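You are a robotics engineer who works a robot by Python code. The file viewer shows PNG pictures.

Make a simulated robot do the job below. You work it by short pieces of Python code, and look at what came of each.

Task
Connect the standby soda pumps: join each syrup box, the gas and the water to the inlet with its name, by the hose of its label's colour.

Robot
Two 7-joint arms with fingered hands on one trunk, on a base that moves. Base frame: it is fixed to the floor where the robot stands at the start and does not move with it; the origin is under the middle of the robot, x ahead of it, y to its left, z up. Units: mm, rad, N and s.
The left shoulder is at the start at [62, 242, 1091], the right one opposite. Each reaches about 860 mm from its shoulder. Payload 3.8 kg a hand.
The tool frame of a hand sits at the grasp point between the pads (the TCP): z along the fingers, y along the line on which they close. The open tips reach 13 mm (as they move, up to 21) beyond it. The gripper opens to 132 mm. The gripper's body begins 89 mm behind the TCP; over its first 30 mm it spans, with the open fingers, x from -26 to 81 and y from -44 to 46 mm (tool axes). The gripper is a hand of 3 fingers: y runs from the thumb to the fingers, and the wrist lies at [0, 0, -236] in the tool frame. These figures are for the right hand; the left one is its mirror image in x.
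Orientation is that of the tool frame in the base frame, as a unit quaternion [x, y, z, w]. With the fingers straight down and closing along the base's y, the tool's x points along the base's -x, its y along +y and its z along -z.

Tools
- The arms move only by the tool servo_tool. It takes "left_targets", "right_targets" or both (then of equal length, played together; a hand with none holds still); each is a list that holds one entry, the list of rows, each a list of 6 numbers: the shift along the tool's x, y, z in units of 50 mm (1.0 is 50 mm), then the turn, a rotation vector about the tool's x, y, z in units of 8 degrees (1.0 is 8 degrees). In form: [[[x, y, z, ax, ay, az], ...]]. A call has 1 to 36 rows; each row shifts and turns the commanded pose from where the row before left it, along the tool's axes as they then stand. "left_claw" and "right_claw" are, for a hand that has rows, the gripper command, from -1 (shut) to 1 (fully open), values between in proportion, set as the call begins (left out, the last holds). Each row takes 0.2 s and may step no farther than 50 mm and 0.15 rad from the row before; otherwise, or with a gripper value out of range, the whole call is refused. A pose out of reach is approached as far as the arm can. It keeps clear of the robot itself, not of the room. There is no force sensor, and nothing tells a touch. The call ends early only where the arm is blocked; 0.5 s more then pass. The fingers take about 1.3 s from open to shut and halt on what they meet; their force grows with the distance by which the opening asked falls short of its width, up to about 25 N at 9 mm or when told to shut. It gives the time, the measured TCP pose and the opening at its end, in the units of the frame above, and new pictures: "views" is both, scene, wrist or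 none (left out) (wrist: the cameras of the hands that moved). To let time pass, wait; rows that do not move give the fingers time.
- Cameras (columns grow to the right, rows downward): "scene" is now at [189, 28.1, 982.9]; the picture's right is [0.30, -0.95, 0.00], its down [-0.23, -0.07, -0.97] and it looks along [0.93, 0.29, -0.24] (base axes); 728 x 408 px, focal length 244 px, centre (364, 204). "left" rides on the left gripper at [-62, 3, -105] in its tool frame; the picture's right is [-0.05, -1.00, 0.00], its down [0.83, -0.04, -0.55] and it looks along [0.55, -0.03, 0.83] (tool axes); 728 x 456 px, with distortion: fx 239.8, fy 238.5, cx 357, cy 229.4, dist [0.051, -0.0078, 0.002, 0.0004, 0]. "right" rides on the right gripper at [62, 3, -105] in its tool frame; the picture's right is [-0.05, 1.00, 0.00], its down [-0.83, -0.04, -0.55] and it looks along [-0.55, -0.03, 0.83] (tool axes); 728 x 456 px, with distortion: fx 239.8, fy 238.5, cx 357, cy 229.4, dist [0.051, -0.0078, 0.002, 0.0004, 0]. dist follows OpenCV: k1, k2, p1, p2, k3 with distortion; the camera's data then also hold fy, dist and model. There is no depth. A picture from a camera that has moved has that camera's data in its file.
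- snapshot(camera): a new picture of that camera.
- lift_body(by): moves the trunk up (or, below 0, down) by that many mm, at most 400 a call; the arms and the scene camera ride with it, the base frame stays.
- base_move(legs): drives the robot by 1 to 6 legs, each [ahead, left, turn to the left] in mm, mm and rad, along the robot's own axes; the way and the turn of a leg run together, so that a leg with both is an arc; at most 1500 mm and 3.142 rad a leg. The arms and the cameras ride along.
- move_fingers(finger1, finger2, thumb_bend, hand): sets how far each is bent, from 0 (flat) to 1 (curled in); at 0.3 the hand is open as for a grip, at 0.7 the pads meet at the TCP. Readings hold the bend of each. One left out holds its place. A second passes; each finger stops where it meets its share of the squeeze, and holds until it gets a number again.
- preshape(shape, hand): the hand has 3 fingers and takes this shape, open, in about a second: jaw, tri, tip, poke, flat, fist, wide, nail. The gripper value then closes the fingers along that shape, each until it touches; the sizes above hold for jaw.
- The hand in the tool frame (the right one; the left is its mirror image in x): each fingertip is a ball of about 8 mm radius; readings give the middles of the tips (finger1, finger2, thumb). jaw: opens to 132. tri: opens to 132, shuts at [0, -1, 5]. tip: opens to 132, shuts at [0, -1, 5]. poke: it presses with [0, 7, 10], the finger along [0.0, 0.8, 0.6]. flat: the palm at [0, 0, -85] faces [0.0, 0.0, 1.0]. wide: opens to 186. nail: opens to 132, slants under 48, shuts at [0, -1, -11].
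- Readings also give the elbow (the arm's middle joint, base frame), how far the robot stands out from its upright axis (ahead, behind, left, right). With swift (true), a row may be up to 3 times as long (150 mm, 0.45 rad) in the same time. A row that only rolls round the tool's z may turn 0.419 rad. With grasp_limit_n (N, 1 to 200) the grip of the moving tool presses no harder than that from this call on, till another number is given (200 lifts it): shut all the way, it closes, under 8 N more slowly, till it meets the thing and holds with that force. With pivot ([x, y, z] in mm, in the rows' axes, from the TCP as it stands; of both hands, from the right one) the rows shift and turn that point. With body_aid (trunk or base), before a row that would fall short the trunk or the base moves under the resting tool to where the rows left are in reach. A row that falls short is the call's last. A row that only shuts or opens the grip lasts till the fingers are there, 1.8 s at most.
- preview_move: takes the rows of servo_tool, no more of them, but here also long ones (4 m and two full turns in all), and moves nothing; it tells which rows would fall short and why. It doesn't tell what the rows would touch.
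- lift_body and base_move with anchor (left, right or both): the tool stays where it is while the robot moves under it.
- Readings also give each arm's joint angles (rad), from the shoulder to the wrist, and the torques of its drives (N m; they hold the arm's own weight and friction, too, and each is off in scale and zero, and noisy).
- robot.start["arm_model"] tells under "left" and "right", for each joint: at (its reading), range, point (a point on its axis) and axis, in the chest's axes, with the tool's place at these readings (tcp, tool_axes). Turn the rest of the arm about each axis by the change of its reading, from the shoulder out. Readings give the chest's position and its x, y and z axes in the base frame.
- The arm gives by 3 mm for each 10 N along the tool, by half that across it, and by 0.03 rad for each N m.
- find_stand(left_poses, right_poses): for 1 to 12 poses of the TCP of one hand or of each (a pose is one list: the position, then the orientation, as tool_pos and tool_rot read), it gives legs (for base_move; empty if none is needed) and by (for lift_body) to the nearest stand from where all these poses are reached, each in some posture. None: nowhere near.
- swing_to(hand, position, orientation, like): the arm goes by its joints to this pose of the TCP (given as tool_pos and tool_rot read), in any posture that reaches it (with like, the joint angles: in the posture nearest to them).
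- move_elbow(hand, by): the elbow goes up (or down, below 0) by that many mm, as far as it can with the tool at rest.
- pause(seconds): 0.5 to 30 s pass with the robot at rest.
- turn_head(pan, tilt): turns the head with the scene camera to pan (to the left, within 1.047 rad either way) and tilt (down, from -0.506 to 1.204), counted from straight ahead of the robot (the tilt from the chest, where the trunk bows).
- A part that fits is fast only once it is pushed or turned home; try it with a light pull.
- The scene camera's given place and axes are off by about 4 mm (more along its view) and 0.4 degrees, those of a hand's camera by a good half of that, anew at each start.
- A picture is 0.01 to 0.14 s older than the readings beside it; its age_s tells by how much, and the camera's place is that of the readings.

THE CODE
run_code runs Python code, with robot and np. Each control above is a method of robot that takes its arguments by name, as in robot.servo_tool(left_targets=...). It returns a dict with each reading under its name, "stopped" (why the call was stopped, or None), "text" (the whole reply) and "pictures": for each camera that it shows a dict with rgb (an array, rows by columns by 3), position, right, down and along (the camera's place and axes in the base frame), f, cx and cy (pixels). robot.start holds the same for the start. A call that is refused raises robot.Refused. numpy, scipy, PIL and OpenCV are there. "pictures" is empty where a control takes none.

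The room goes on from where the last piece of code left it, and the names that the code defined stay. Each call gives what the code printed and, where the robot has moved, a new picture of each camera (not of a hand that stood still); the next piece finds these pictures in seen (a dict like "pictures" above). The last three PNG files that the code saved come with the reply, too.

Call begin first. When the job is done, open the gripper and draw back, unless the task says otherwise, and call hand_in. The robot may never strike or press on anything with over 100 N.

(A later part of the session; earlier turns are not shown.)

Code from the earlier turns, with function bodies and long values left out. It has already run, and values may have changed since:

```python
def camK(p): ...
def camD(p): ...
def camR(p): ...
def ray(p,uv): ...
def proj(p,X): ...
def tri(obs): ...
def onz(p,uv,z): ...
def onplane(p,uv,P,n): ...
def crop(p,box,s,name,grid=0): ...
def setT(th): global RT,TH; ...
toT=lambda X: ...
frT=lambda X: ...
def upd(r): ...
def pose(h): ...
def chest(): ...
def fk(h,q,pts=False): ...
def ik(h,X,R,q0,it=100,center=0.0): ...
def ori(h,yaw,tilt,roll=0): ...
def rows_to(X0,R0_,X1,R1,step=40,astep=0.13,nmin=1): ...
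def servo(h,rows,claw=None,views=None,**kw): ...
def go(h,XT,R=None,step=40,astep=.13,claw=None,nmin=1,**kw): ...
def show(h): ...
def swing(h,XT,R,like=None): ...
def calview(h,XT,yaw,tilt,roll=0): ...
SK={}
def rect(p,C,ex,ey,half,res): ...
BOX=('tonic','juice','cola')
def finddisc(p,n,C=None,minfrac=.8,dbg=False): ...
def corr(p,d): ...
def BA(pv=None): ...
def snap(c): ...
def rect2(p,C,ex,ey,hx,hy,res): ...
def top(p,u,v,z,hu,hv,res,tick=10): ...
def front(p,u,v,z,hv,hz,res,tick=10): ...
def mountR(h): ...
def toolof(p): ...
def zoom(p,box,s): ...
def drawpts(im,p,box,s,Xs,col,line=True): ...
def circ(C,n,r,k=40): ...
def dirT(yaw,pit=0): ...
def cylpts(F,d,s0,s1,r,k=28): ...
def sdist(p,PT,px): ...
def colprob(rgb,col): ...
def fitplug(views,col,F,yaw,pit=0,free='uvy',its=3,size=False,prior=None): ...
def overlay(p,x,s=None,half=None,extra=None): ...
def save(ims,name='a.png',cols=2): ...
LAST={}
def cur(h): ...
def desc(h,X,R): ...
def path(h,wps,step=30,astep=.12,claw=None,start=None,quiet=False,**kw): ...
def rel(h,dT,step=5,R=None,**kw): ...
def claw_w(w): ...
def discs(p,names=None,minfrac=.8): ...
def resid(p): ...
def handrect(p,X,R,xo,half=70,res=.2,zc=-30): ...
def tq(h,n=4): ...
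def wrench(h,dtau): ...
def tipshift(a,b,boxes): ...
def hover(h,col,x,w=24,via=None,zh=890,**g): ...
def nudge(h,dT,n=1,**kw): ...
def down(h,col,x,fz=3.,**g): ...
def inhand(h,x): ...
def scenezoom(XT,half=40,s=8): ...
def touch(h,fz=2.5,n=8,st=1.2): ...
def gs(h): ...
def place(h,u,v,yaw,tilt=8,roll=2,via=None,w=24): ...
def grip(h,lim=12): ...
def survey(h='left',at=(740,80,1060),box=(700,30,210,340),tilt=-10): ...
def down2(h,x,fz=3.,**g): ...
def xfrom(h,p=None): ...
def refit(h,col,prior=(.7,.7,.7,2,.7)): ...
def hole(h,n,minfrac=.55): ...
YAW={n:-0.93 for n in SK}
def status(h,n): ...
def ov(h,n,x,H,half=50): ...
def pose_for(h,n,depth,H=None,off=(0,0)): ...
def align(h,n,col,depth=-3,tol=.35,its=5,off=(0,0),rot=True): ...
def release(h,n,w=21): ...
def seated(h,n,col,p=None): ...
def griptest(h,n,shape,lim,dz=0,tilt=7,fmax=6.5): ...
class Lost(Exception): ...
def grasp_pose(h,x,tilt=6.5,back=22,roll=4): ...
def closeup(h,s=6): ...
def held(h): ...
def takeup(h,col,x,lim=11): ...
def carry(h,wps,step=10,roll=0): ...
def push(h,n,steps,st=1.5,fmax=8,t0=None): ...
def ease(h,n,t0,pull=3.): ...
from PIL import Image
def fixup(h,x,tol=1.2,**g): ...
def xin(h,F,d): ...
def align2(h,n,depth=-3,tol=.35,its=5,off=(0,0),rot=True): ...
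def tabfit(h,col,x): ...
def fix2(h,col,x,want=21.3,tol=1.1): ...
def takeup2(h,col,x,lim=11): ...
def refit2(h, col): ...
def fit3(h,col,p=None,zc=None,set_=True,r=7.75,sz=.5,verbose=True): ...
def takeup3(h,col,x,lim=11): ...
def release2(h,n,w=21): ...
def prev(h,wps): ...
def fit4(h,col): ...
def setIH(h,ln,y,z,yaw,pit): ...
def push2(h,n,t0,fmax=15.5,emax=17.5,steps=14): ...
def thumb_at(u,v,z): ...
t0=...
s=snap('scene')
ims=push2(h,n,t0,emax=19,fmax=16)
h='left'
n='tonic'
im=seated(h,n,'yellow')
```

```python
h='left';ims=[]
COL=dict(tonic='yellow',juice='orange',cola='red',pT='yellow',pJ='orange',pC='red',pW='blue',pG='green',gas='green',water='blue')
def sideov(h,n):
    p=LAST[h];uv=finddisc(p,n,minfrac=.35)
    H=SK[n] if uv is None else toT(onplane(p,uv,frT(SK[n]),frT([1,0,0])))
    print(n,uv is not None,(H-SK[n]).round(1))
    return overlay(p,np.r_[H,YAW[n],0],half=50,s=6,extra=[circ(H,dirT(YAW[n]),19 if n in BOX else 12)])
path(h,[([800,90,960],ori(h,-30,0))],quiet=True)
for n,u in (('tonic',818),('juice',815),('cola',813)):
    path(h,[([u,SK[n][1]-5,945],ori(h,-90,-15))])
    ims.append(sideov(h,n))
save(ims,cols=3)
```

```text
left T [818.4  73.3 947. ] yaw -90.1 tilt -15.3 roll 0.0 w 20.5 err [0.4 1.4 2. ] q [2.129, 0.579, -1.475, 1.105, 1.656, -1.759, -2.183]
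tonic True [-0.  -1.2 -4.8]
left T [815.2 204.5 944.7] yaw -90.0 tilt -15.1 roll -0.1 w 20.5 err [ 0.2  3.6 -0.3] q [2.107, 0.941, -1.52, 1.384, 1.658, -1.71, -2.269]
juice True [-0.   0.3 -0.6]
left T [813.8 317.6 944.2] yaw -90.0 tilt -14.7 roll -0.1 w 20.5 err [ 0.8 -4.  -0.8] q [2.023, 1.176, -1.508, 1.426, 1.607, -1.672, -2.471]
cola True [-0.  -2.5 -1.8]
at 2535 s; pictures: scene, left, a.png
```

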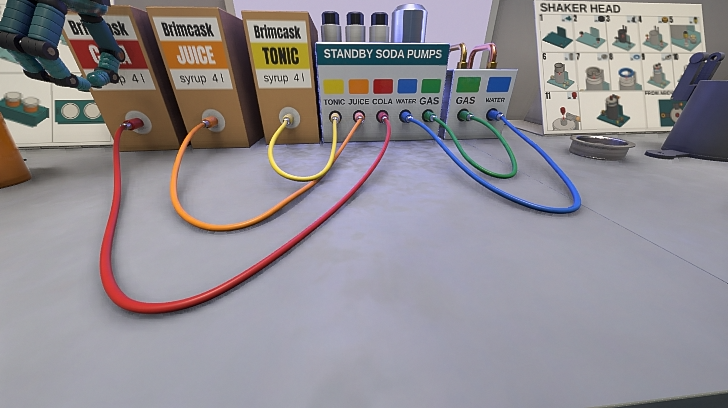

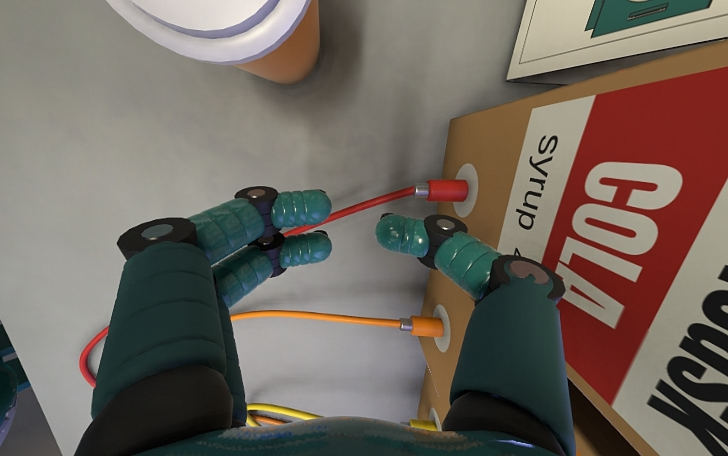

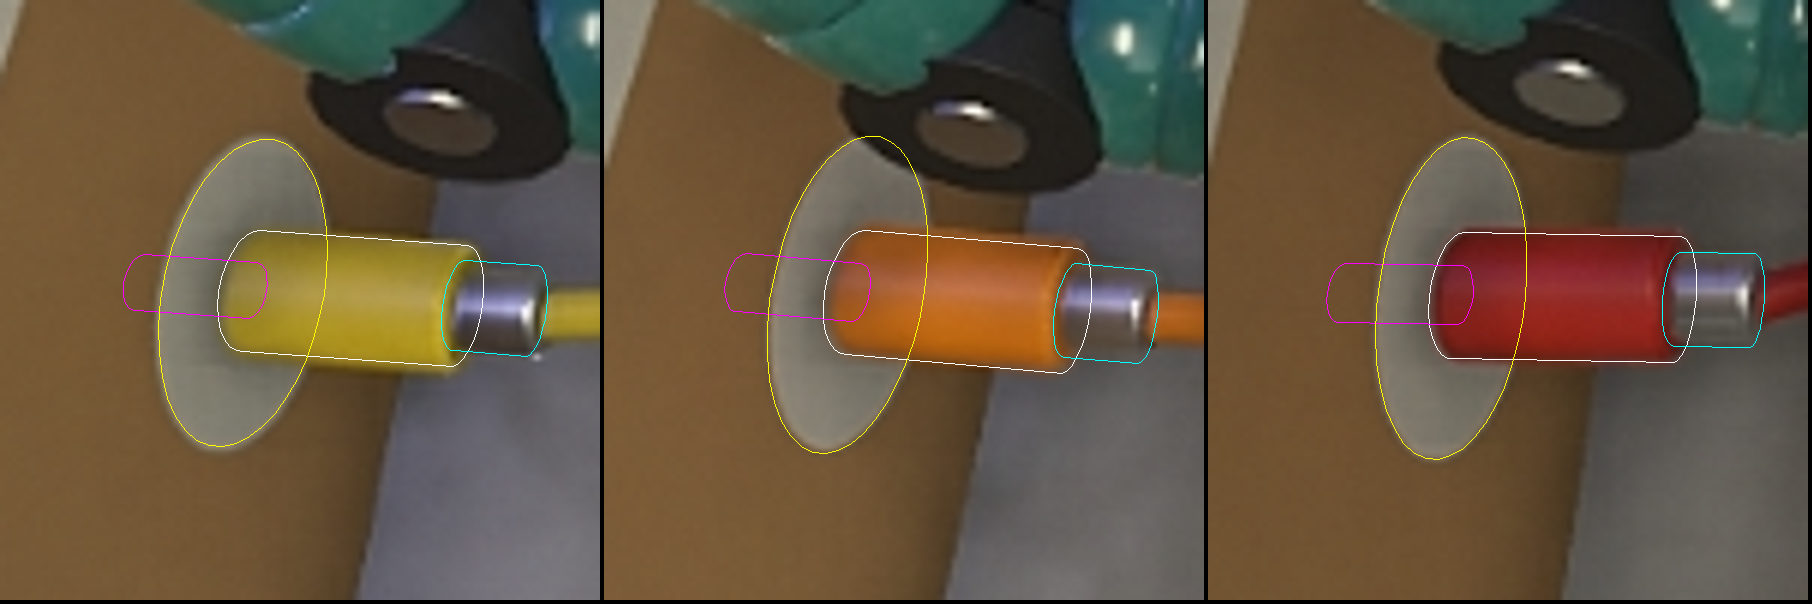

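```python
h='left';ims=[]
path(h,[([812,150,960],ori(h,-90,-15)),([820,-45,945],ori(h,-90,-15))],quiet=True)
for n in ('pT','pJ'):ims.append(sideov(h,n))
path(h,[([760,60,1010],ori(h,-45,0)),([640,320,1100],ori(h,0,5))],quiet=True)
h='right'
path(h,[([760,-200,1000],ori(h,50,0))],quiet=True)
for v,ns in ((-85,('pC',)),(-140,('pW','pG')),(-250,('gas',)),(-312,('water',))):
    path(h,[([820,v,950],ori(h,90,-15))],quiet=True)
    for n in ns:ims.append(sideov(h,n))
save(ims,cols=4)
```

```text
pT True [-0.  -0.3 -4.2]
pJ True [-0.  -0.6 -3.5]
pC True [-0.   0.5 -3.2]
pW True [-0.   3.6 -5.2]
pG True [-0.   2.8 -5.3]
gas True [-0.   1.9 -4.6]
water True [-0.   2.6 -5.9]
at 2552 s; pictures: scene, right, left, a.png
```

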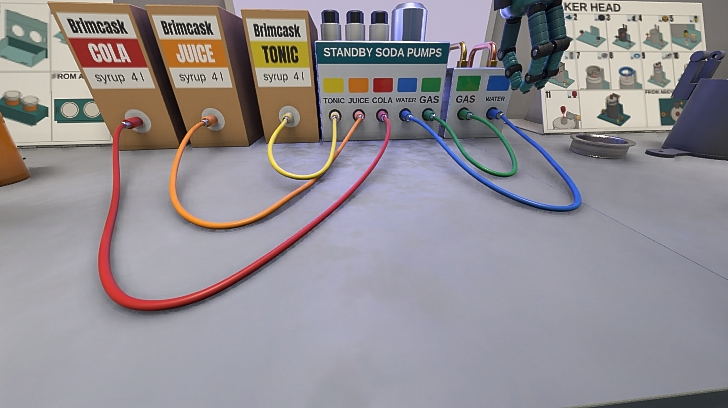

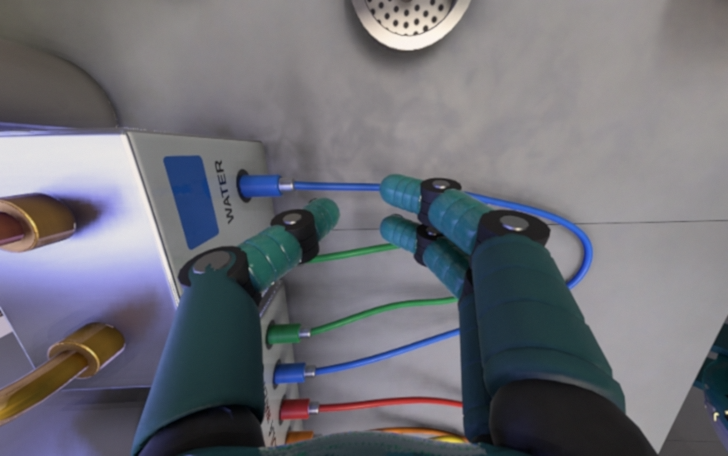

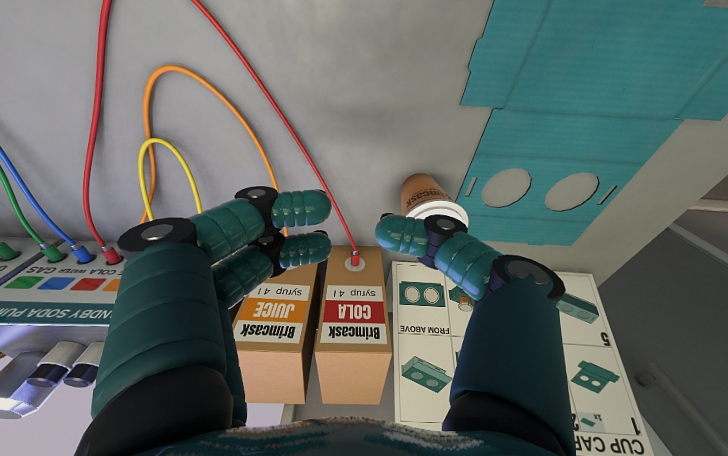

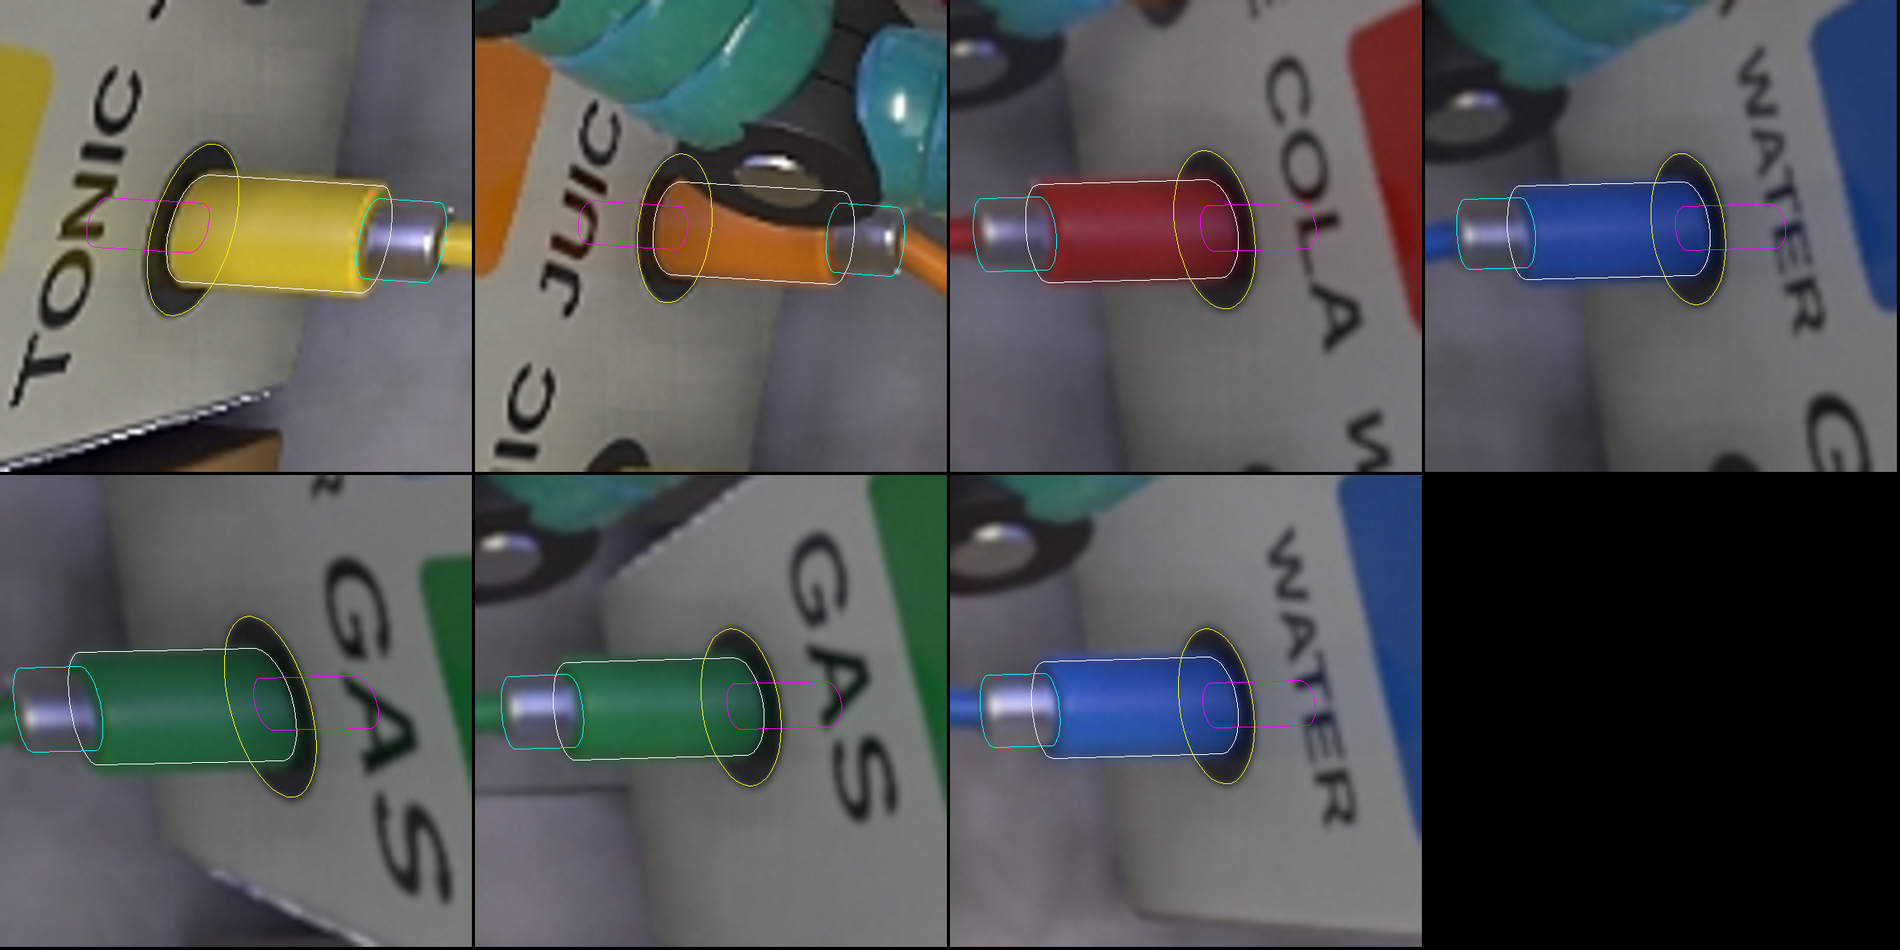

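```python
path('right',[([760,-310,1060],ori('right',50,0)),([620,-340,1120],ori('right',0,5))],claw=1)
path('left',[([620,340,1120],ori('left',0,5))],claw=1)
upd(robot.pause(seconds=8))
ims=[]
for pan in (.6,-.6,0):
    upd(robot.turn_head(pan=pan,tilt=.35));ims.append(snap('scene')['rgb'])
save(ims[:2],'b.png')
Image.fromarray(ims[2]).crop((90,50,670,370)).resize((1740,960),Image.BICUBIC).save('a.png')
```

```text
right T [ 616.8 -340.3 1119.7] yaw 0.1 tilt 4.9 roll 0.1 w 131.1 err [-3.2 -0.3 -0.3] q [2.29, 1.777, -1.225, 1.981, 2.061, -1.902, -0.761]
left T [ 620.   336.4 1121.4] yaw 0.2 tilt 5.0 roll 0.1 w 129.8 err [ 0.  -3.6  1.4] q [2.325, 1.77, -1.262, 1.983, 2.061, -1.897, -0.747]
at 2571 s; pictures: scene, right, left, b.png, a.png
```

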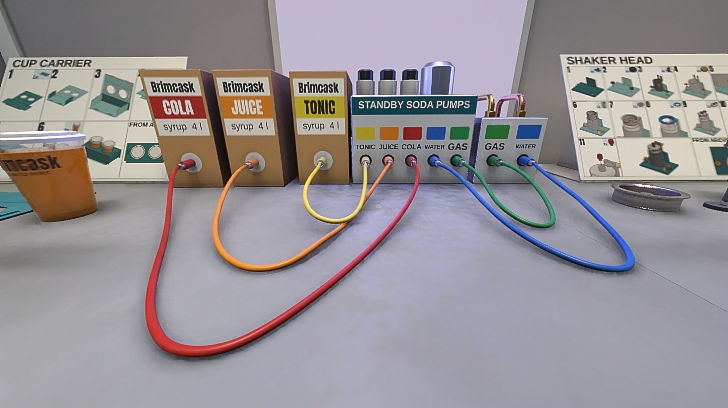

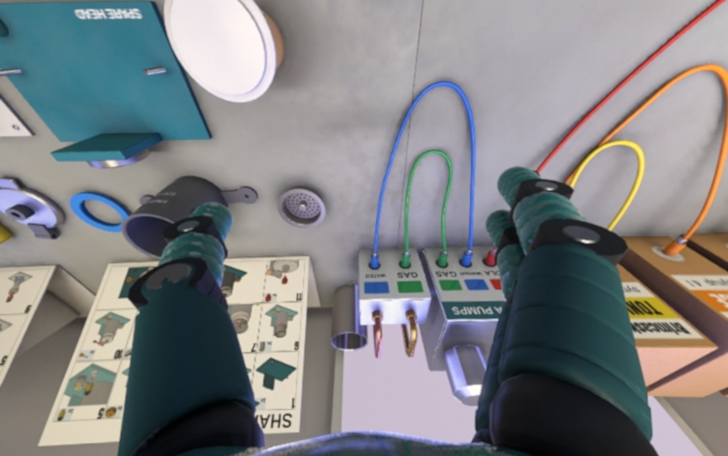

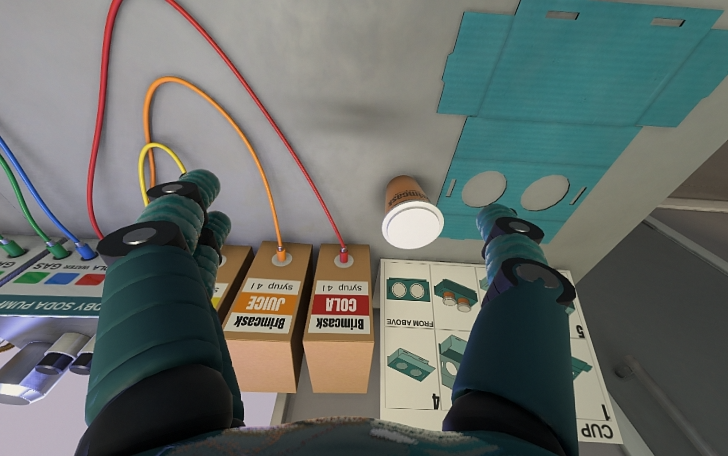

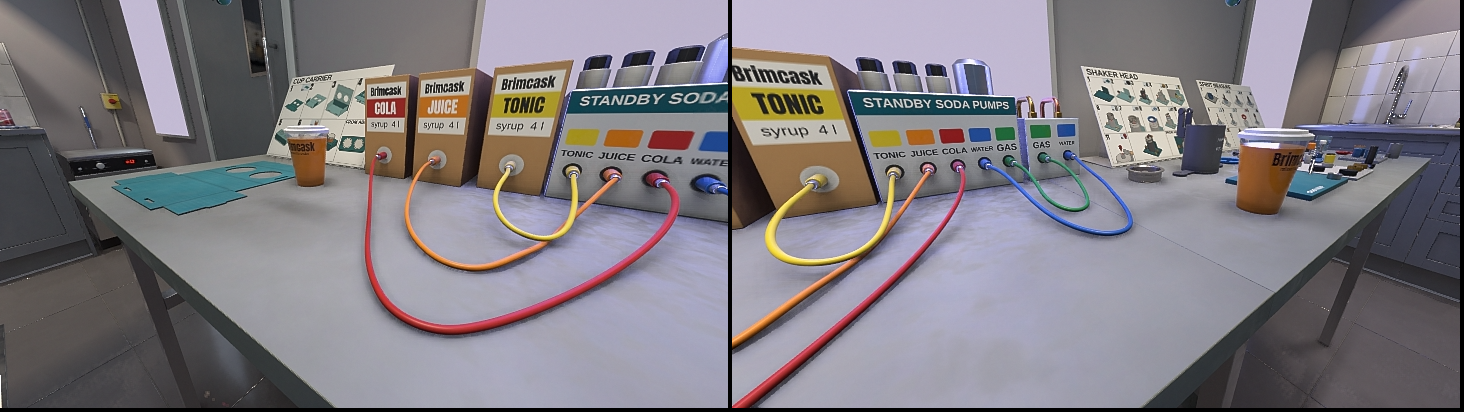

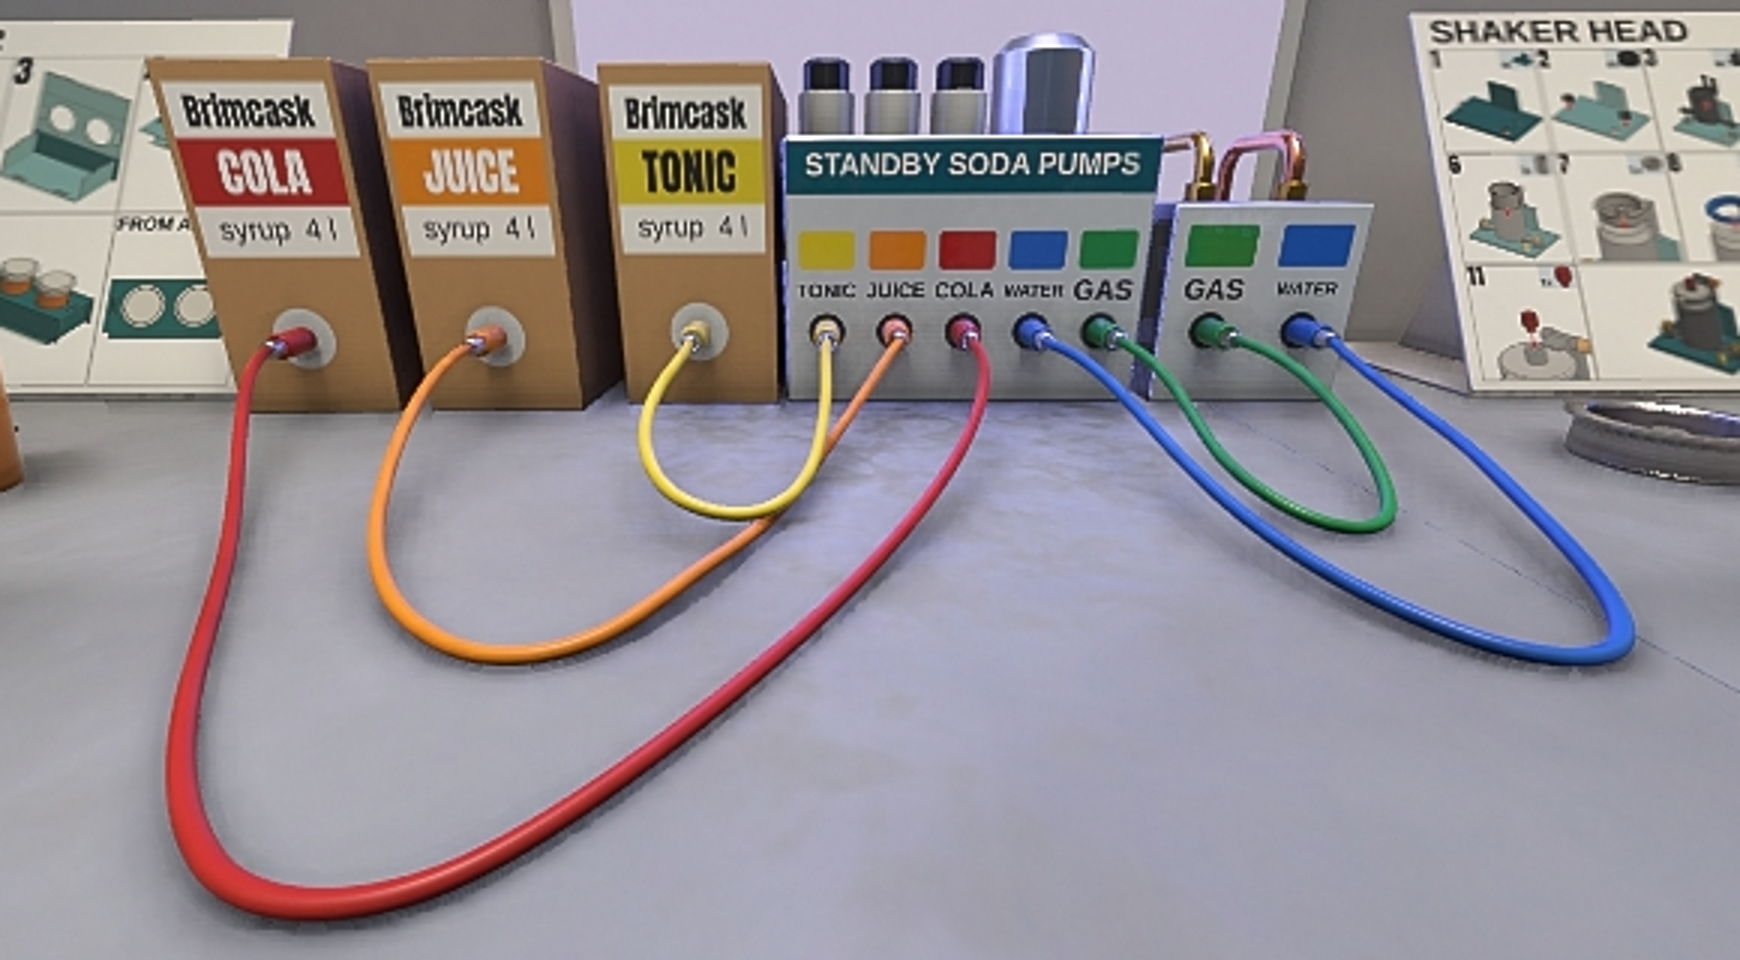

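Request:
hand_in()

```text
Handed in.
```

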